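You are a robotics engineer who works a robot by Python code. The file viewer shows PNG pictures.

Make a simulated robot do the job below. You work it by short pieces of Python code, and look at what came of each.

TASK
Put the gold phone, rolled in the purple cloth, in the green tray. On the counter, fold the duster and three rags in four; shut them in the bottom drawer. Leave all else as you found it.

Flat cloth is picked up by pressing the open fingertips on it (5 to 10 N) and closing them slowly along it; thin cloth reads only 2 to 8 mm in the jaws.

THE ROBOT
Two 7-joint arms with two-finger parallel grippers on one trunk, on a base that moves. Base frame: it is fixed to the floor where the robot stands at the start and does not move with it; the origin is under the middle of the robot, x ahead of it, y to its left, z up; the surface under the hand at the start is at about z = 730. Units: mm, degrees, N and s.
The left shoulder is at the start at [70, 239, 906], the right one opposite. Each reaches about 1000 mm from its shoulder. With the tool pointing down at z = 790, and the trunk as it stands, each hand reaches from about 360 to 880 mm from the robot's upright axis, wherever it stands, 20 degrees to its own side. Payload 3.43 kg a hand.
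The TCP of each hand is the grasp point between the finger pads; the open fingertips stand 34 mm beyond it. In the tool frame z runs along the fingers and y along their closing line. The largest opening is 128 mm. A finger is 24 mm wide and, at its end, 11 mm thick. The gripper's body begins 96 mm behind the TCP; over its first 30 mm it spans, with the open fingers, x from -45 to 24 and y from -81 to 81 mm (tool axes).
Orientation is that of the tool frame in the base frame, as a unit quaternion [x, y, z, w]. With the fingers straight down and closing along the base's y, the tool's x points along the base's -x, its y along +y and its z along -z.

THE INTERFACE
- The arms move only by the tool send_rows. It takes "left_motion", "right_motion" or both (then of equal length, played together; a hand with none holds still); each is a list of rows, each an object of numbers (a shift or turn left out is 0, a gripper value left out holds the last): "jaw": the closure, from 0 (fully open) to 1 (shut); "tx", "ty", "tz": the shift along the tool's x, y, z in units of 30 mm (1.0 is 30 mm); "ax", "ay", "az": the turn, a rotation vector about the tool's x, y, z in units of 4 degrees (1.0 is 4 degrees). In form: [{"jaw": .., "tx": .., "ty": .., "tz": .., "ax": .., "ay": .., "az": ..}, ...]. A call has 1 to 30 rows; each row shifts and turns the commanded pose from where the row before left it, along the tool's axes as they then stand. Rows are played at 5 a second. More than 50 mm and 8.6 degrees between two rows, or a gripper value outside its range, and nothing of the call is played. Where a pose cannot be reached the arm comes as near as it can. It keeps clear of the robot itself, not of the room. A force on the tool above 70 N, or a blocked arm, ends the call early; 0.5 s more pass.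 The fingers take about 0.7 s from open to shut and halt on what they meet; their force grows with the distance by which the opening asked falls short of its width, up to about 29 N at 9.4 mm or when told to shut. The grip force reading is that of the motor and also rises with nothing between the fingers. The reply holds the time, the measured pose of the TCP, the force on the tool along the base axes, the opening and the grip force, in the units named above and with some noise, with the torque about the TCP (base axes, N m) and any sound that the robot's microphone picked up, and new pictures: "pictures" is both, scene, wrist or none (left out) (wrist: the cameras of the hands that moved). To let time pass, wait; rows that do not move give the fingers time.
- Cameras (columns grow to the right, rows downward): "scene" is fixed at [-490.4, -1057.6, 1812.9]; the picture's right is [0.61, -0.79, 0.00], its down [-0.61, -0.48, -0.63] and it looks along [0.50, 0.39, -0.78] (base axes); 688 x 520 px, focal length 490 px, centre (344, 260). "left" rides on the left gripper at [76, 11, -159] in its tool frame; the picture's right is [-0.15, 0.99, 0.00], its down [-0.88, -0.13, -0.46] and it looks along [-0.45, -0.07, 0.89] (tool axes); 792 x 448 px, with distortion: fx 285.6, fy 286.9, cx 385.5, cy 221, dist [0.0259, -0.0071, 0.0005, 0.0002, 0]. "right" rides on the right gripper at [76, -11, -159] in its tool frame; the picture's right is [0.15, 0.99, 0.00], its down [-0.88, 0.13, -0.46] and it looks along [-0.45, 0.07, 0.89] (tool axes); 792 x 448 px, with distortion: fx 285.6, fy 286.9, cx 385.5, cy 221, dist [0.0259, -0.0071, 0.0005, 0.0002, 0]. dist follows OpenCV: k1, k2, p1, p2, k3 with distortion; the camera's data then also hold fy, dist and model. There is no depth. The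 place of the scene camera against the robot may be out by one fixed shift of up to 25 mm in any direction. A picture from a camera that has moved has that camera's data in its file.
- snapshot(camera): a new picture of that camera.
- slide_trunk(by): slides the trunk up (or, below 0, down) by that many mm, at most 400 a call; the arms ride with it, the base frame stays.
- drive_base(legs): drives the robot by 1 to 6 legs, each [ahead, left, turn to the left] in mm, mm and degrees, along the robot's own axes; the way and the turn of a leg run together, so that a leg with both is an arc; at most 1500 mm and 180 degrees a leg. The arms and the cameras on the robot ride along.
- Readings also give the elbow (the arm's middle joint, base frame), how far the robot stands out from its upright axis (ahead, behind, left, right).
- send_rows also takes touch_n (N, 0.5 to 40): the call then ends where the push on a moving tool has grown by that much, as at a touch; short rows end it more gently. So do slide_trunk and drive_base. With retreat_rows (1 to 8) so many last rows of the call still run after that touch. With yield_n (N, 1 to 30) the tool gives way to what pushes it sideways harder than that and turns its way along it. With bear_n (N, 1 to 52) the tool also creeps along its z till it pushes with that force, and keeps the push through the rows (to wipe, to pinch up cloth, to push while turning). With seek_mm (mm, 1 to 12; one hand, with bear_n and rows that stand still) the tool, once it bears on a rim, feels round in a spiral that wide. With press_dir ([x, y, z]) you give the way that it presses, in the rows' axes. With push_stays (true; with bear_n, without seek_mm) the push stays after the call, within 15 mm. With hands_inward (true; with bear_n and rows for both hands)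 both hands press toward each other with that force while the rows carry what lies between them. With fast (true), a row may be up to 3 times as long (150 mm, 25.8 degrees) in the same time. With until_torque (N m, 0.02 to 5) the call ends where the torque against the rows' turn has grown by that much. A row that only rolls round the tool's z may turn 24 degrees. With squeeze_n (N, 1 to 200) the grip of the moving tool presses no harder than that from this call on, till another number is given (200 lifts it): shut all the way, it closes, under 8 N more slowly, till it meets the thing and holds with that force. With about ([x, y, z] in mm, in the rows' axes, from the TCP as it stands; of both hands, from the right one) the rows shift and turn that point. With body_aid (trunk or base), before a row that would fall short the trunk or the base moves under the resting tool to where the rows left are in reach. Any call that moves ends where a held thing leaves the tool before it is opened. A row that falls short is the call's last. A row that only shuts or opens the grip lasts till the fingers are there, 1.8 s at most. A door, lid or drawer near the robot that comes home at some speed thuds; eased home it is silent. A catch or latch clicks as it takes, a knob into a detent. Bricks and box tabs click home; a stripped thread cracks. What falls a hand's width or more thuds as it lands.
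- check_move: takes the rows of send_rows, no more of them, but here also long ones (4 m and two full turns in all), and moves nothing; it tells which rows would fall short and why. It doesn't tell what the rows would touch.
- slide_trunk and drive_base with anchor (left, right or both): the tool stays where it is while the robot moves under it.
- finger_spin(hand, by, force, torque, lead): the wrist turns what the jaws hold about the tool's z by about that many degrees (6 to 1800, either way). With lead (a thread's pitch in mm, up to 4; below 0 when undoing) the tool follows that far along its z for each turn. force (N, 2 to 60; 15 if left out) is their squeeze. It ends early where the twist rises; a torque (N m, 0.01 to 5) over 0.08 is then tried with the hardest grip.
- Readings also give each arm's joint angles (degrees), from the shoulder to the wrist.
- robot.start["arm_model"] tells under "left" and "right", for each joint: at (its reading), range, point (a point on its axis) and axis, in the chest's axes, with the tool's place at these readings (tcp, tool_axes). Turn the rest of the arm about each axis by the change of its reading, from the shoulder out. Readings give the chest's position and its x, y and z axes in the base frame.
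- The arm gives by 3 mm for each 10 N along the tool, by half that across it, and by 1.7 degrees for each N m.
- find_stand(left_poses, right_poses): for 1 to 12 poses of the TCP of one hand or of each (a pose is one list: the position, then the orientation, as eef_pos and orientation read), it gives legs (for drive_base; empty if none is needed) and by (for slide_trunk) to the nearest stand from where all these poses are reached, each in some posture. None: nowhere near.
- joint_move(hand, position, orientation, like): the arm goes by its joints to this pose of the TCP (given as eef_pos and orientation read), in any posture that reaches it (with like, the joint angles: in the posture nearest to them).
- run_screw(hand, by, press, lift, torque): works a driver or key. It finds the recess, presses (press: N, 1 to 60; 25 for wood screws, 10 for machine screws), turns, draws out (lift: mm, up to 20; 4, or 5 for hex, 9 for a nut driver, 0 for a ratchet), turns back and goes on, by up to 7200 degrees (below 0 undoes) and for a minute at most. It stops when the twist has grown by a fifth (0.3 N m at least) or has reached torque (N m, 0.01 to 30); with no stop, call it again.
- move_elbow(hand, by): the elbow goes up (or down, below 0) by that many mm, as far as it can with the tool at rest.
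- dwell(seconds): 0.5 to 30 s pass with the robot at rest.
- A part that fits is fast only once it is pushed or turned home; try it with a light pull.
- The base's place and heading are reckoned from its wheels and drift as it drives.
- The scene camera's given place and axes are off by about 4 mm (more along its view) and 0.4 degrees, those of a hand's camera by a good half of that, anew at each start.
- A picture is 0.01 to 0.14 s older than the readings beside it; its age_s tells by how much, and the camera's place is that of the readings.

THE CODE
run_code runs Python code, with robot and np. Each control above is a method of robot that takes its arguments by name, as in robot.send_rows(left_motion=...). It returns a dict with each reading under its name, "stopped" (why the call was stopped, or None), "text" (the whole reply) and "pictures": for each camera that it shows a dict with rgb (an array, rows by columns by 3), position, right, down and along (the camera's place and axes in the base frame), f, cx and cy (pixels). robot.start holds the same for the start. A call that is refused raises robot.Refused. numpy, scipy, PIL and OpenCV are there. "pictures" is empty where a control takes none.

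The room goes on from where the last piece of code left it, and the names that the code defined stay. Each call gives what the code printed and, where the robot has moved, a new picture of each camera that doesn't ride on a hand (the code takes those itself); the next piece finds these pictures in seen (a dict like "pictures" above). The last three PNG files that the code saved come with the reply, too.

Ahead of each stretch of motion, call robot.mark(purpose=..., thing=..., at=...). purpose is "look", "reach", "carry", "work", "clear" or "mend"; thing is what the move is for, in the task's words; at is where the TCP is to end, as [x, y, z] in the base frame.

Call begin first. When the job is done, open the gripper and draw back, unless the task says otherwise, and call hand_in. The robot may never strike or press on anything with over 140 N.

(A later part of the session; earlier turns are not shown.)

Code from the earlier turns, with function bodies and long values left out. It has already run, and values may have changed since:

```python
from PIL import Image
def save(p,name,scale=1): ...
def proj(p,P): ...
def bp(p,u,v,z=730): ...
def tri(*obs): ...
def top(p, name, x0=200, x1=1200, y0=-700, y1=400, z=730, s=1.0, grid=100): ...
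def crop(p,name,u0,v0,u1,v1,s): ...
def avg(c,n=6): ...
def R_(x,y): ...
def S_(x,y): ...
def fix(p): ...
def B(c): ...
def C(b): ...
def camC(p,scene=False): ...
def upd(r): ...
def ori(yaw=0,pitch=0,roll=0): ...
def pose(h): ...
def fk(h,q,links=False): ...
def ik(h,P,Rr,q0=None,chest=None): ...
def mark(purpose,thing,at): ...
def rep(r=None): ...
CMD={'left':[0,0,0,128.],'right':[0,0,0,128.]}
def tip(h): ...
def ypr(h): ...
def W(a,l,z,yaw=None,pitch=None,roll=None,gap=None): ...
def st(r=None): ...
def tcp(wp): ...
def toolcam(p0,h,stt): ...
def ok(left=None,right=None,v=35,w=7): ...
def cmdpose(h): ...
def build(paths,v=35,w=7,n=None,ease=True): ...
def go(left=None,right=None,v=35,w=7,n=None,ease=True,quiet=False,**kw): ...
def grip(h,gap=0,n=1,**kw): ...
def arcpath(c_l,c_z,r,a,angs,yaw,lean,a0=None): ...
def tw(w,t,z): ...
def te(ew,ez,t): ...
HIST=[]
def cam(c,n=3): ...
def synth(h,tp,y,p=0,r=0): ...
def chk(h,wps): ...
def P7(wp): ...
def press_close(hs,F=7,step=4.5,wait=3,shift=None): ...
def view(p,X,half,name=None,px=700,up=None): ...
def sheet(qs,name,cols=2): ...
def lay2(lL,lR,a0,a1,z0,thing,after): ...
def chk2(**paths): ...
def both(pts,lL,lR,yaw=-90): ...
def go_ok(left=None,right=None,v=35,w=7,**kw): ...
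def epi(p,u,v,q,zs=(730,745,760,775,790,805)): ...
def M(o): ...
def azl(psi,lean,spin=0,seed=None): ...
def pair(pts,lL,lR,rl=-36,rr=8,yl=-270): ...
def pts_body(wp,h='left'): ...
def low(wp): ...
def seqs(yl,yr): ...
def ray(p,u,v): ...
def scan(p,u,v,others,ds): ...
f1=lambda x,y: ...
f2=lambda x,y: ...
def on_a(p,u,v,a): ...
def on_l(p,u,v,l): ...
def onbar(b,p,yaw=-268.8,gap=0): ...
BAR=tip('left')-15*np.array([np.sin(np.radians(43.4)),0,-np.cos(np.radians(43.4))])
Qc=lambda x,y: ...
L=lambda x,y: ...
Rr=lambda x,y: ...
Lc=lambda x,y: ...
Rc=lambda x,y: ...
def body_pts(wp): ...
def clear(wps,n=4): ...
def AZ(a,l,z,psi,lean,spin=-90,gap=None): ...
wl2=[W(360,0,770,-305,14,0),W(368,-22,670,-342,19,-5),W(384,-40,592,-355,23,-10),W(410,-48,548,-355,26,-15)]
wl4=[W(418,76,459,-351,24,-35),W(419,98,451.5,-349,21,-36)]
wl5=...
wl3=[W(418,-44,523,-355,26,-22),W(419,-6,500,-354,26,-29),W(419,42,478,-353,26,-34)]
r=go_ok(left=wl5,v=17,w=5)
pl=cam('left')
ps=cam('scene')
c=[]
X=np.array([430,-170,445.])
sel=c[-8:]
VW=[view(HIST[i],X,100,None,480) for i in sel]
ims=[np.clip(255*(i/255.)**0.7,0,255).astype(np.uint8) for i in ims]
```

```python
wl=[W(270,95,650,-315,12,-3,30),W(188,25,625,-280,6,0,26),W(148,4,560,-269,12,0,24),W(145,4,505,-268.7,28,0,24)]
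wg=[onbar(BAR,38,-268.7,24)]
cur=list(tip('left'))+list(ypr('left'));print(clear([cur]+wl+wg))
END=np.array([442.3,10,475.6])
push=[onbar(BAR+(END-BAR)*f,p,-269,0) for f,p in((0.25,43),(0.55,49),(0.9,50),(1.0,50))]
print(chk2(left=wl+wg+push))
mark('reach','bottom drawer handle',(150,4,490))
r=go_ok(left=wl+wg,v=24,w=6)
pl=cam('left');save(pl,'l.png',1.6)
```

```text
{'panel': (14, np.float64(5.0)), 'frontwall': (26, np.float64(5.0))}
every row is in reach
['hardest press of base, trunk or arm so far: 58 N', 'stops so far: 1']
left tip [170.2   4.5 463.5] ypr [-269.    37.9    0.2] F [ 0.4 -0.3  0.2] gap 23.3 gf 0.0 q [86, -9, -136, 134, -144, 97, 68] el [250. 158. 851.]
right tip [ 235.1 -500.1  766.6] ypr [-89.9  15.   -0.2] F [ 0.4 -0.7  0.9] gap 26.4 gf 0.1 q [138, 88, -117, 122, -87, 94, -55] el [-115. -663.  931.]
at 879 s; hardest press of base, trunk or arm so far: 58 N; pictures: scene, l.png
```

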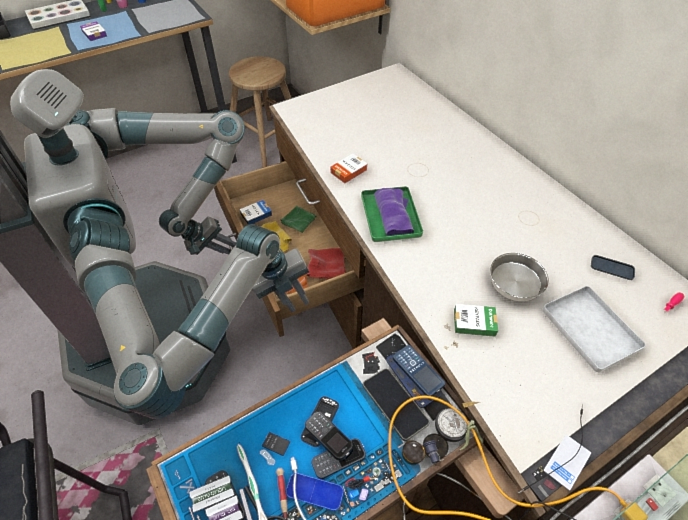

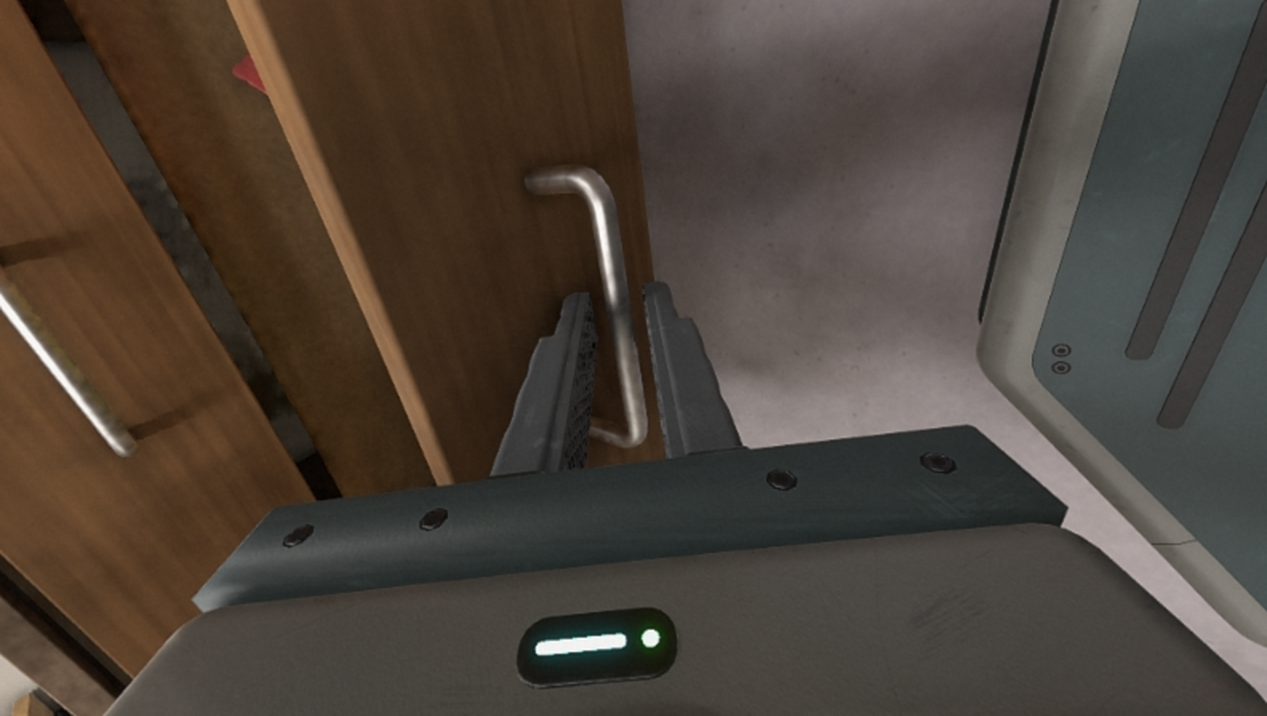

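```python
mark('work','bottom drawer',(428,10,487))
r=grip('left',0,2)
print(tip('left'),r['left_contact_force'])
r=go_ok(left=push[:3],v=12,w=3)
pl=cam('left');save(pl,'l.png',1.6)
```

```text
left gap 9.8 gf 28.9 None
[169.7   4.4 463.5] [-1.9, -0.1, 0.1]
['hardest press of base, trunk or arm so far: 58 N', 'stops so far: 1']
left tip [426.2  10.1 466.3] ypr [-268.7   49.8    0.3] F [-3.   3.2  0.3] gap 9.8 gf 29.0 q [90, 3, -136, 105, -154, 74, 45] el [261. 247. 880.]
right tip [ 235.5 -499.5  766.4] ypr [-89.9  15.   -0.2] F [ 0.5 -0.3  0.7] gap 26.4 gf 0.1 q [138, 88, -117, 122, -86, 94, -55] el [-115. -663.  930.]
at 885 s; hardest press of base, trunk or arm so far: 58 N; pictures: scene, l.png
```

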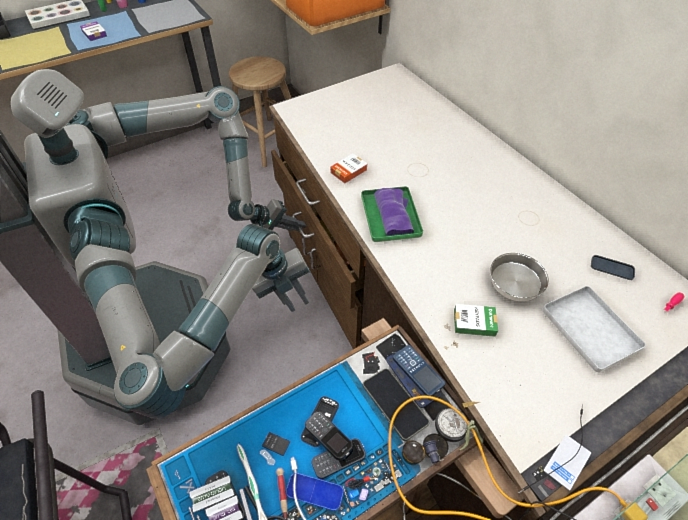

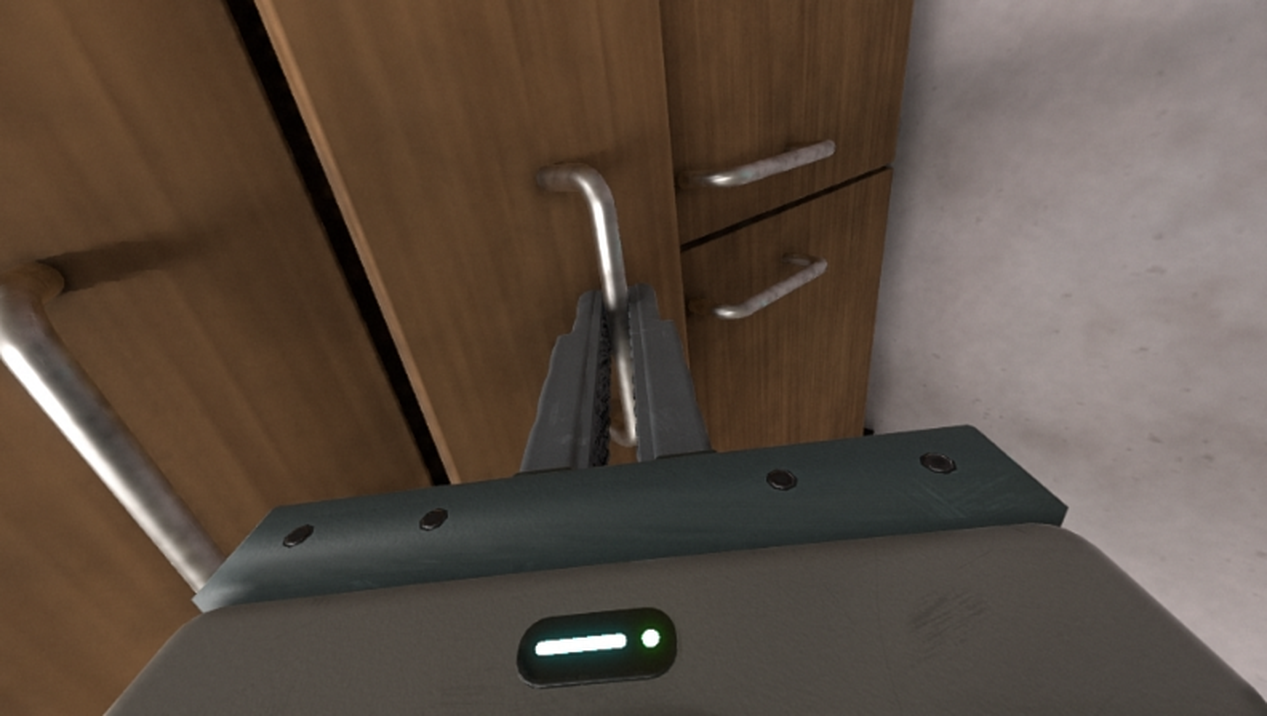

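```python
CMD['left']=[-268.8,50,0,0]
r=go(left=[W(459,11,466.3,-268.8,50,0,0)],v=3.5,ease=False,touch_n=12)
print(r['stopped'])
pl=cam('left');save(pl,'l.png',1.6)
a=np.array(crop(HIST[262],None,120,0,600,320,1.8));b=np.array(crop(pl,None,120,0,600,320,1.8))
Image.fromarray(np.hstack([a,b])).save('v.png')
```

```text
left off target by [-6.  -0.4  0.1]
['hardest press of base, trunk or arm so far: 58 N', 'stops so far: 1']
left tip [453.   10.6 466.4] ypr [-269.    50.    -0.1] F [-10.5   2.4   0.8] gap 9.8 gf 29.1 q [88, 5, -133, 101, -155, 72, 40] el [259. 261. 870.]
right tip [ 234.9 -499.4  766.6] ypr [-89.9  15.   -0.2] F [ 0.3 -0.6  0.8] gap 26.4 gf 0.1 q [138, 88, -118, 122, -87, 94, -55] el [-115. -663.  931.]
None
at 888 s; hardest press of base, trunk or arm so far: 58 N; pictures: scene, l.png, v.png
```

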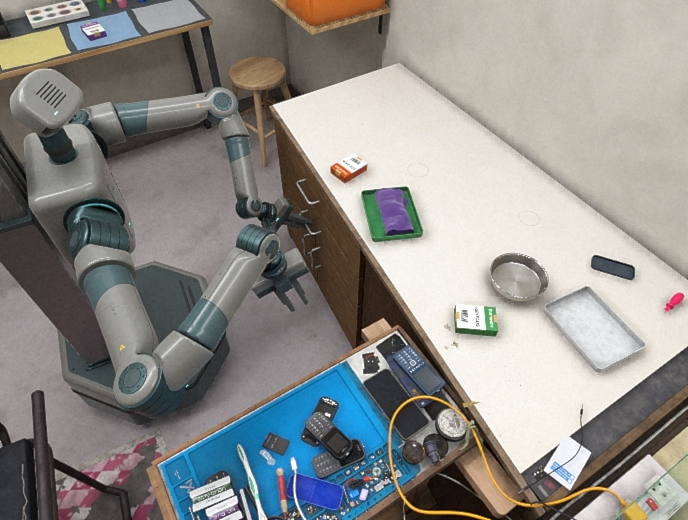

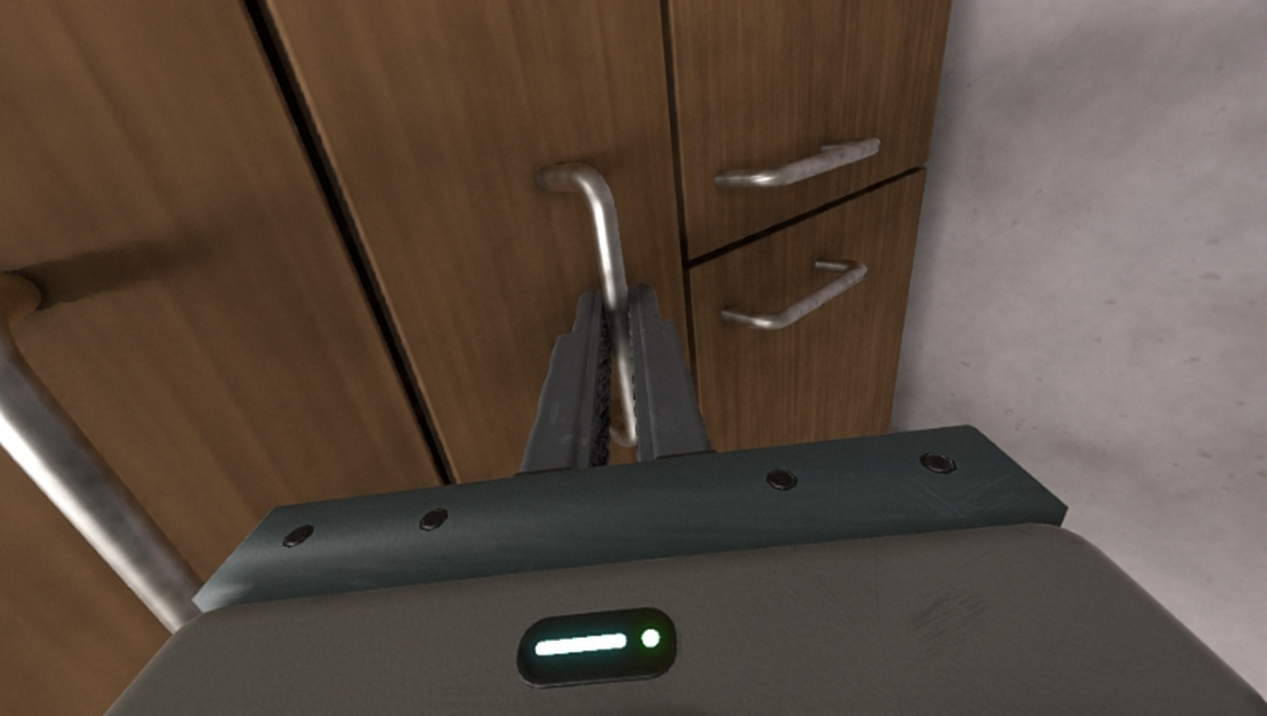

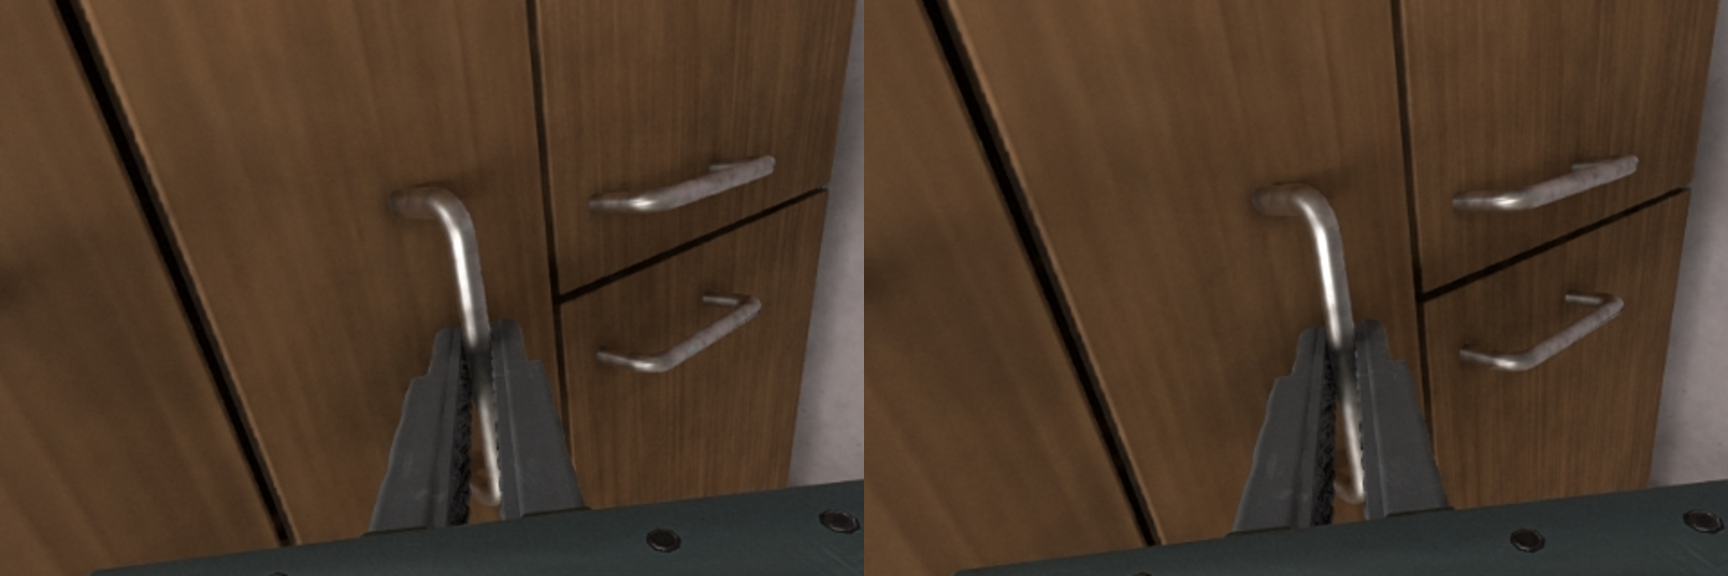

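```python
mark('clear','bottom drawer handle',(283,130,690))
CMD['left']=[-269,50,0,9.8]
T=tip('left')
r=go(left=[W(T[0]-4,T[1],T[2],-269,50,0,26)],n=3,quiet=True)
print(tip('left'),r['left_contact_force'],r['left_finger_gap'])
T=tip('left')
wl=[W(T[0]-38,T[1],T[2]+32,-269,50,0,27),W(355,40,555,-270,42,0,70),W(300,130,660,-270,28,0,128)]
Tr=tip('right');wr=[W(*Tr,-90,15,0,27),W(*Tr,-90,15,0,70),W(*Tr,-90,15,0,128)]
r=go_ok(left=wl,right=wr,v=28,w=6)
pl=cam('left');save(pl,'l.png',1.6)
ps=cam('scene');save(ps,'s.png',1.8)
first=robot.start['pictures']['scene'];Image.fromarray(first['rgb']).resize((1238,936),Image.LANCZOS).save('s0.png')
```

```text
['hardest press of base, trunk or arm so far: 58 N', 'stops so far: 1']
[451.   11.1 469.2] [0.3, -0.2, 0.3] 25.7
['hardest press of base, trunk or arm so far: 58 N', 'stops so far: 1']
left tip [300.  128.5 660.8] ypr [-270.2   28.    -0.1] F [ 0.8 -0.5  0.4] gap 127.7 gf 0.1 q [118, 28, -124, 136, -117, 67, 23] el [ 185.  421. 1072.]
right tip [ 235.4 -499.6  766.1] ypr [-89.8  14.6   0.3] F [ 0.1 -0.4  0.8] gap 128.1 gf 0.1 q [137, 88, -117, 122, -86, 94, -56] el [-115. -663.  931.]
at 892 s; hardest press of base, trunk or arm so far: 58 N; pictures: scene, l.png, s.png, s0.png
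```

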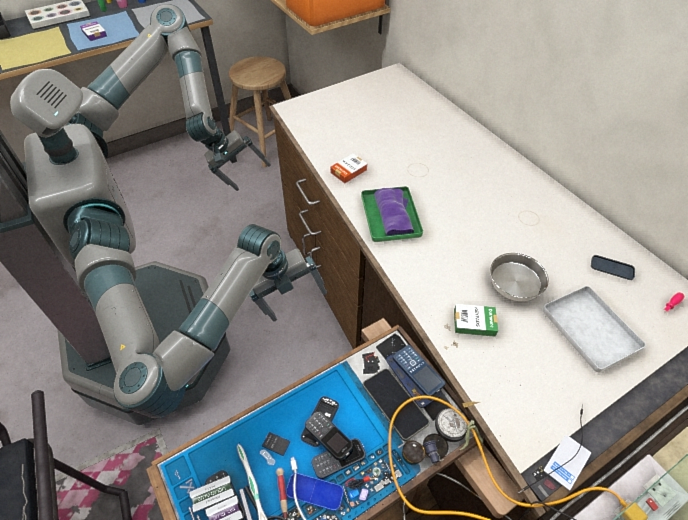

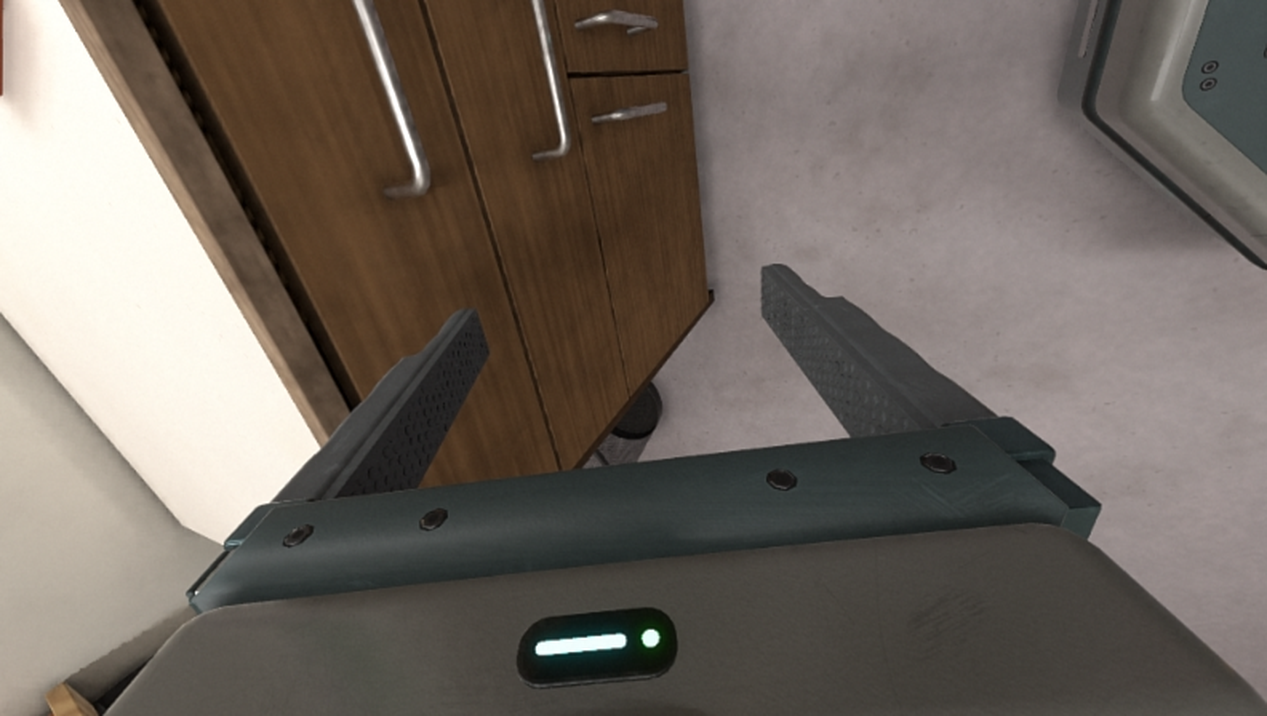

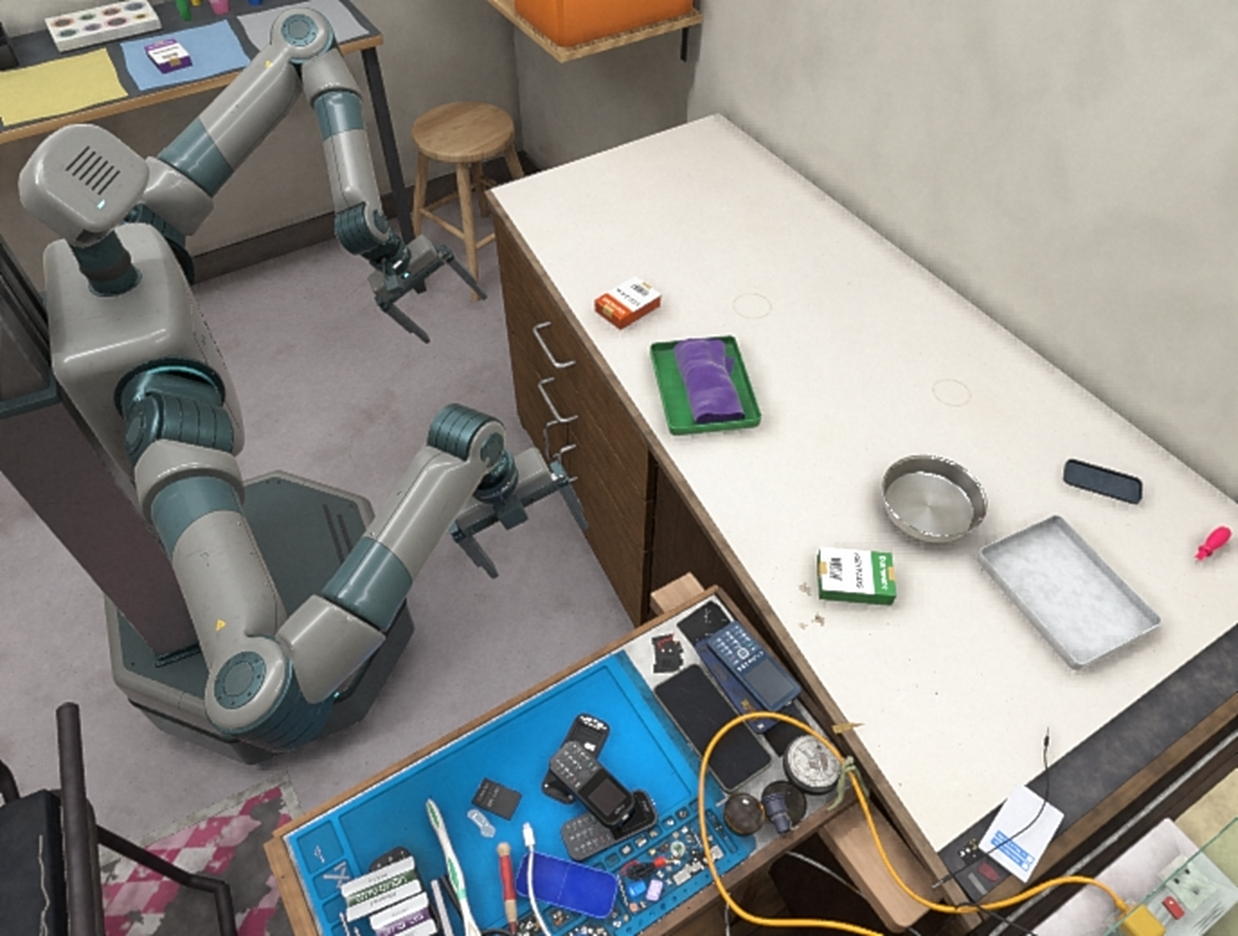

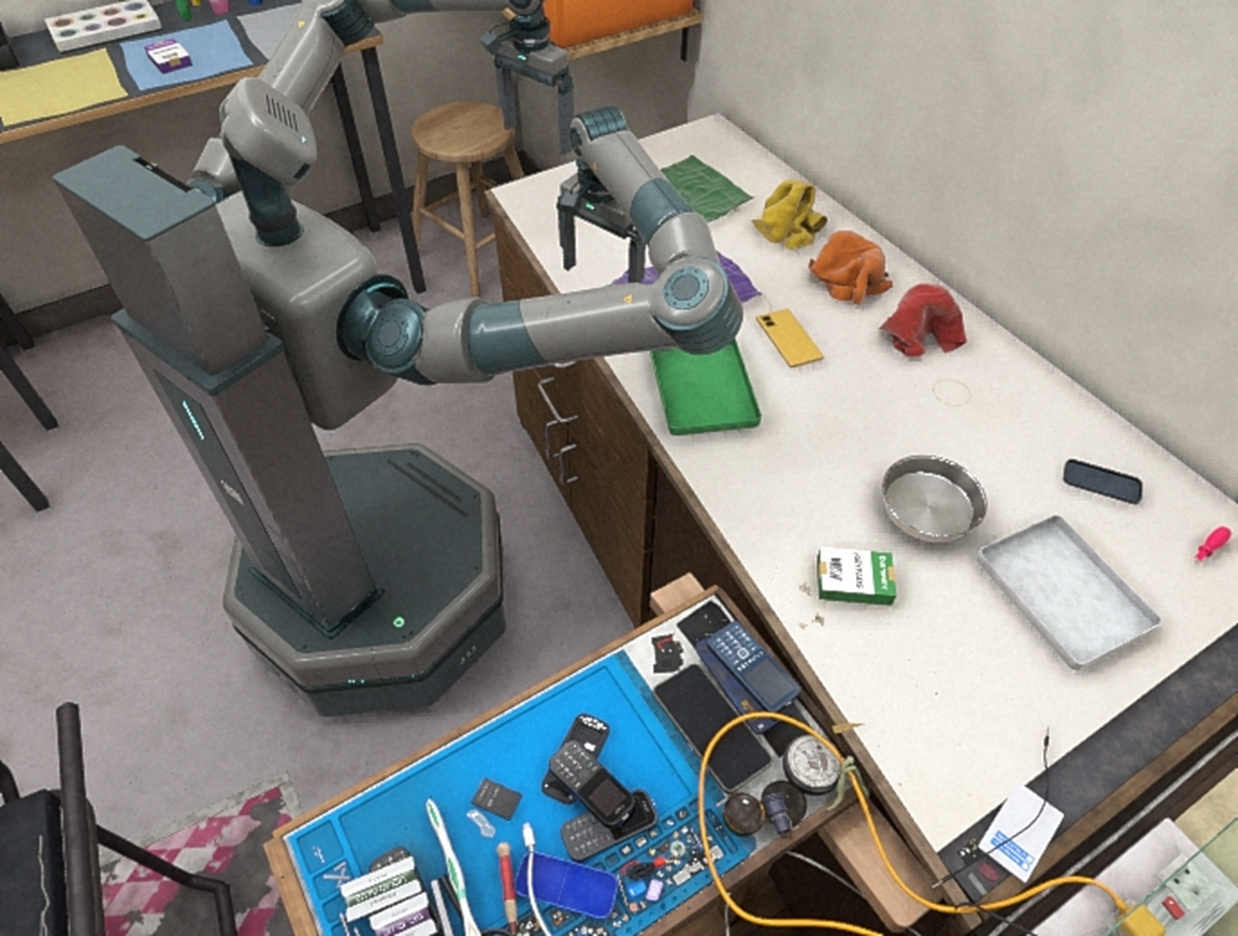

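Request:
hand_in()

```text
Handed in.
```

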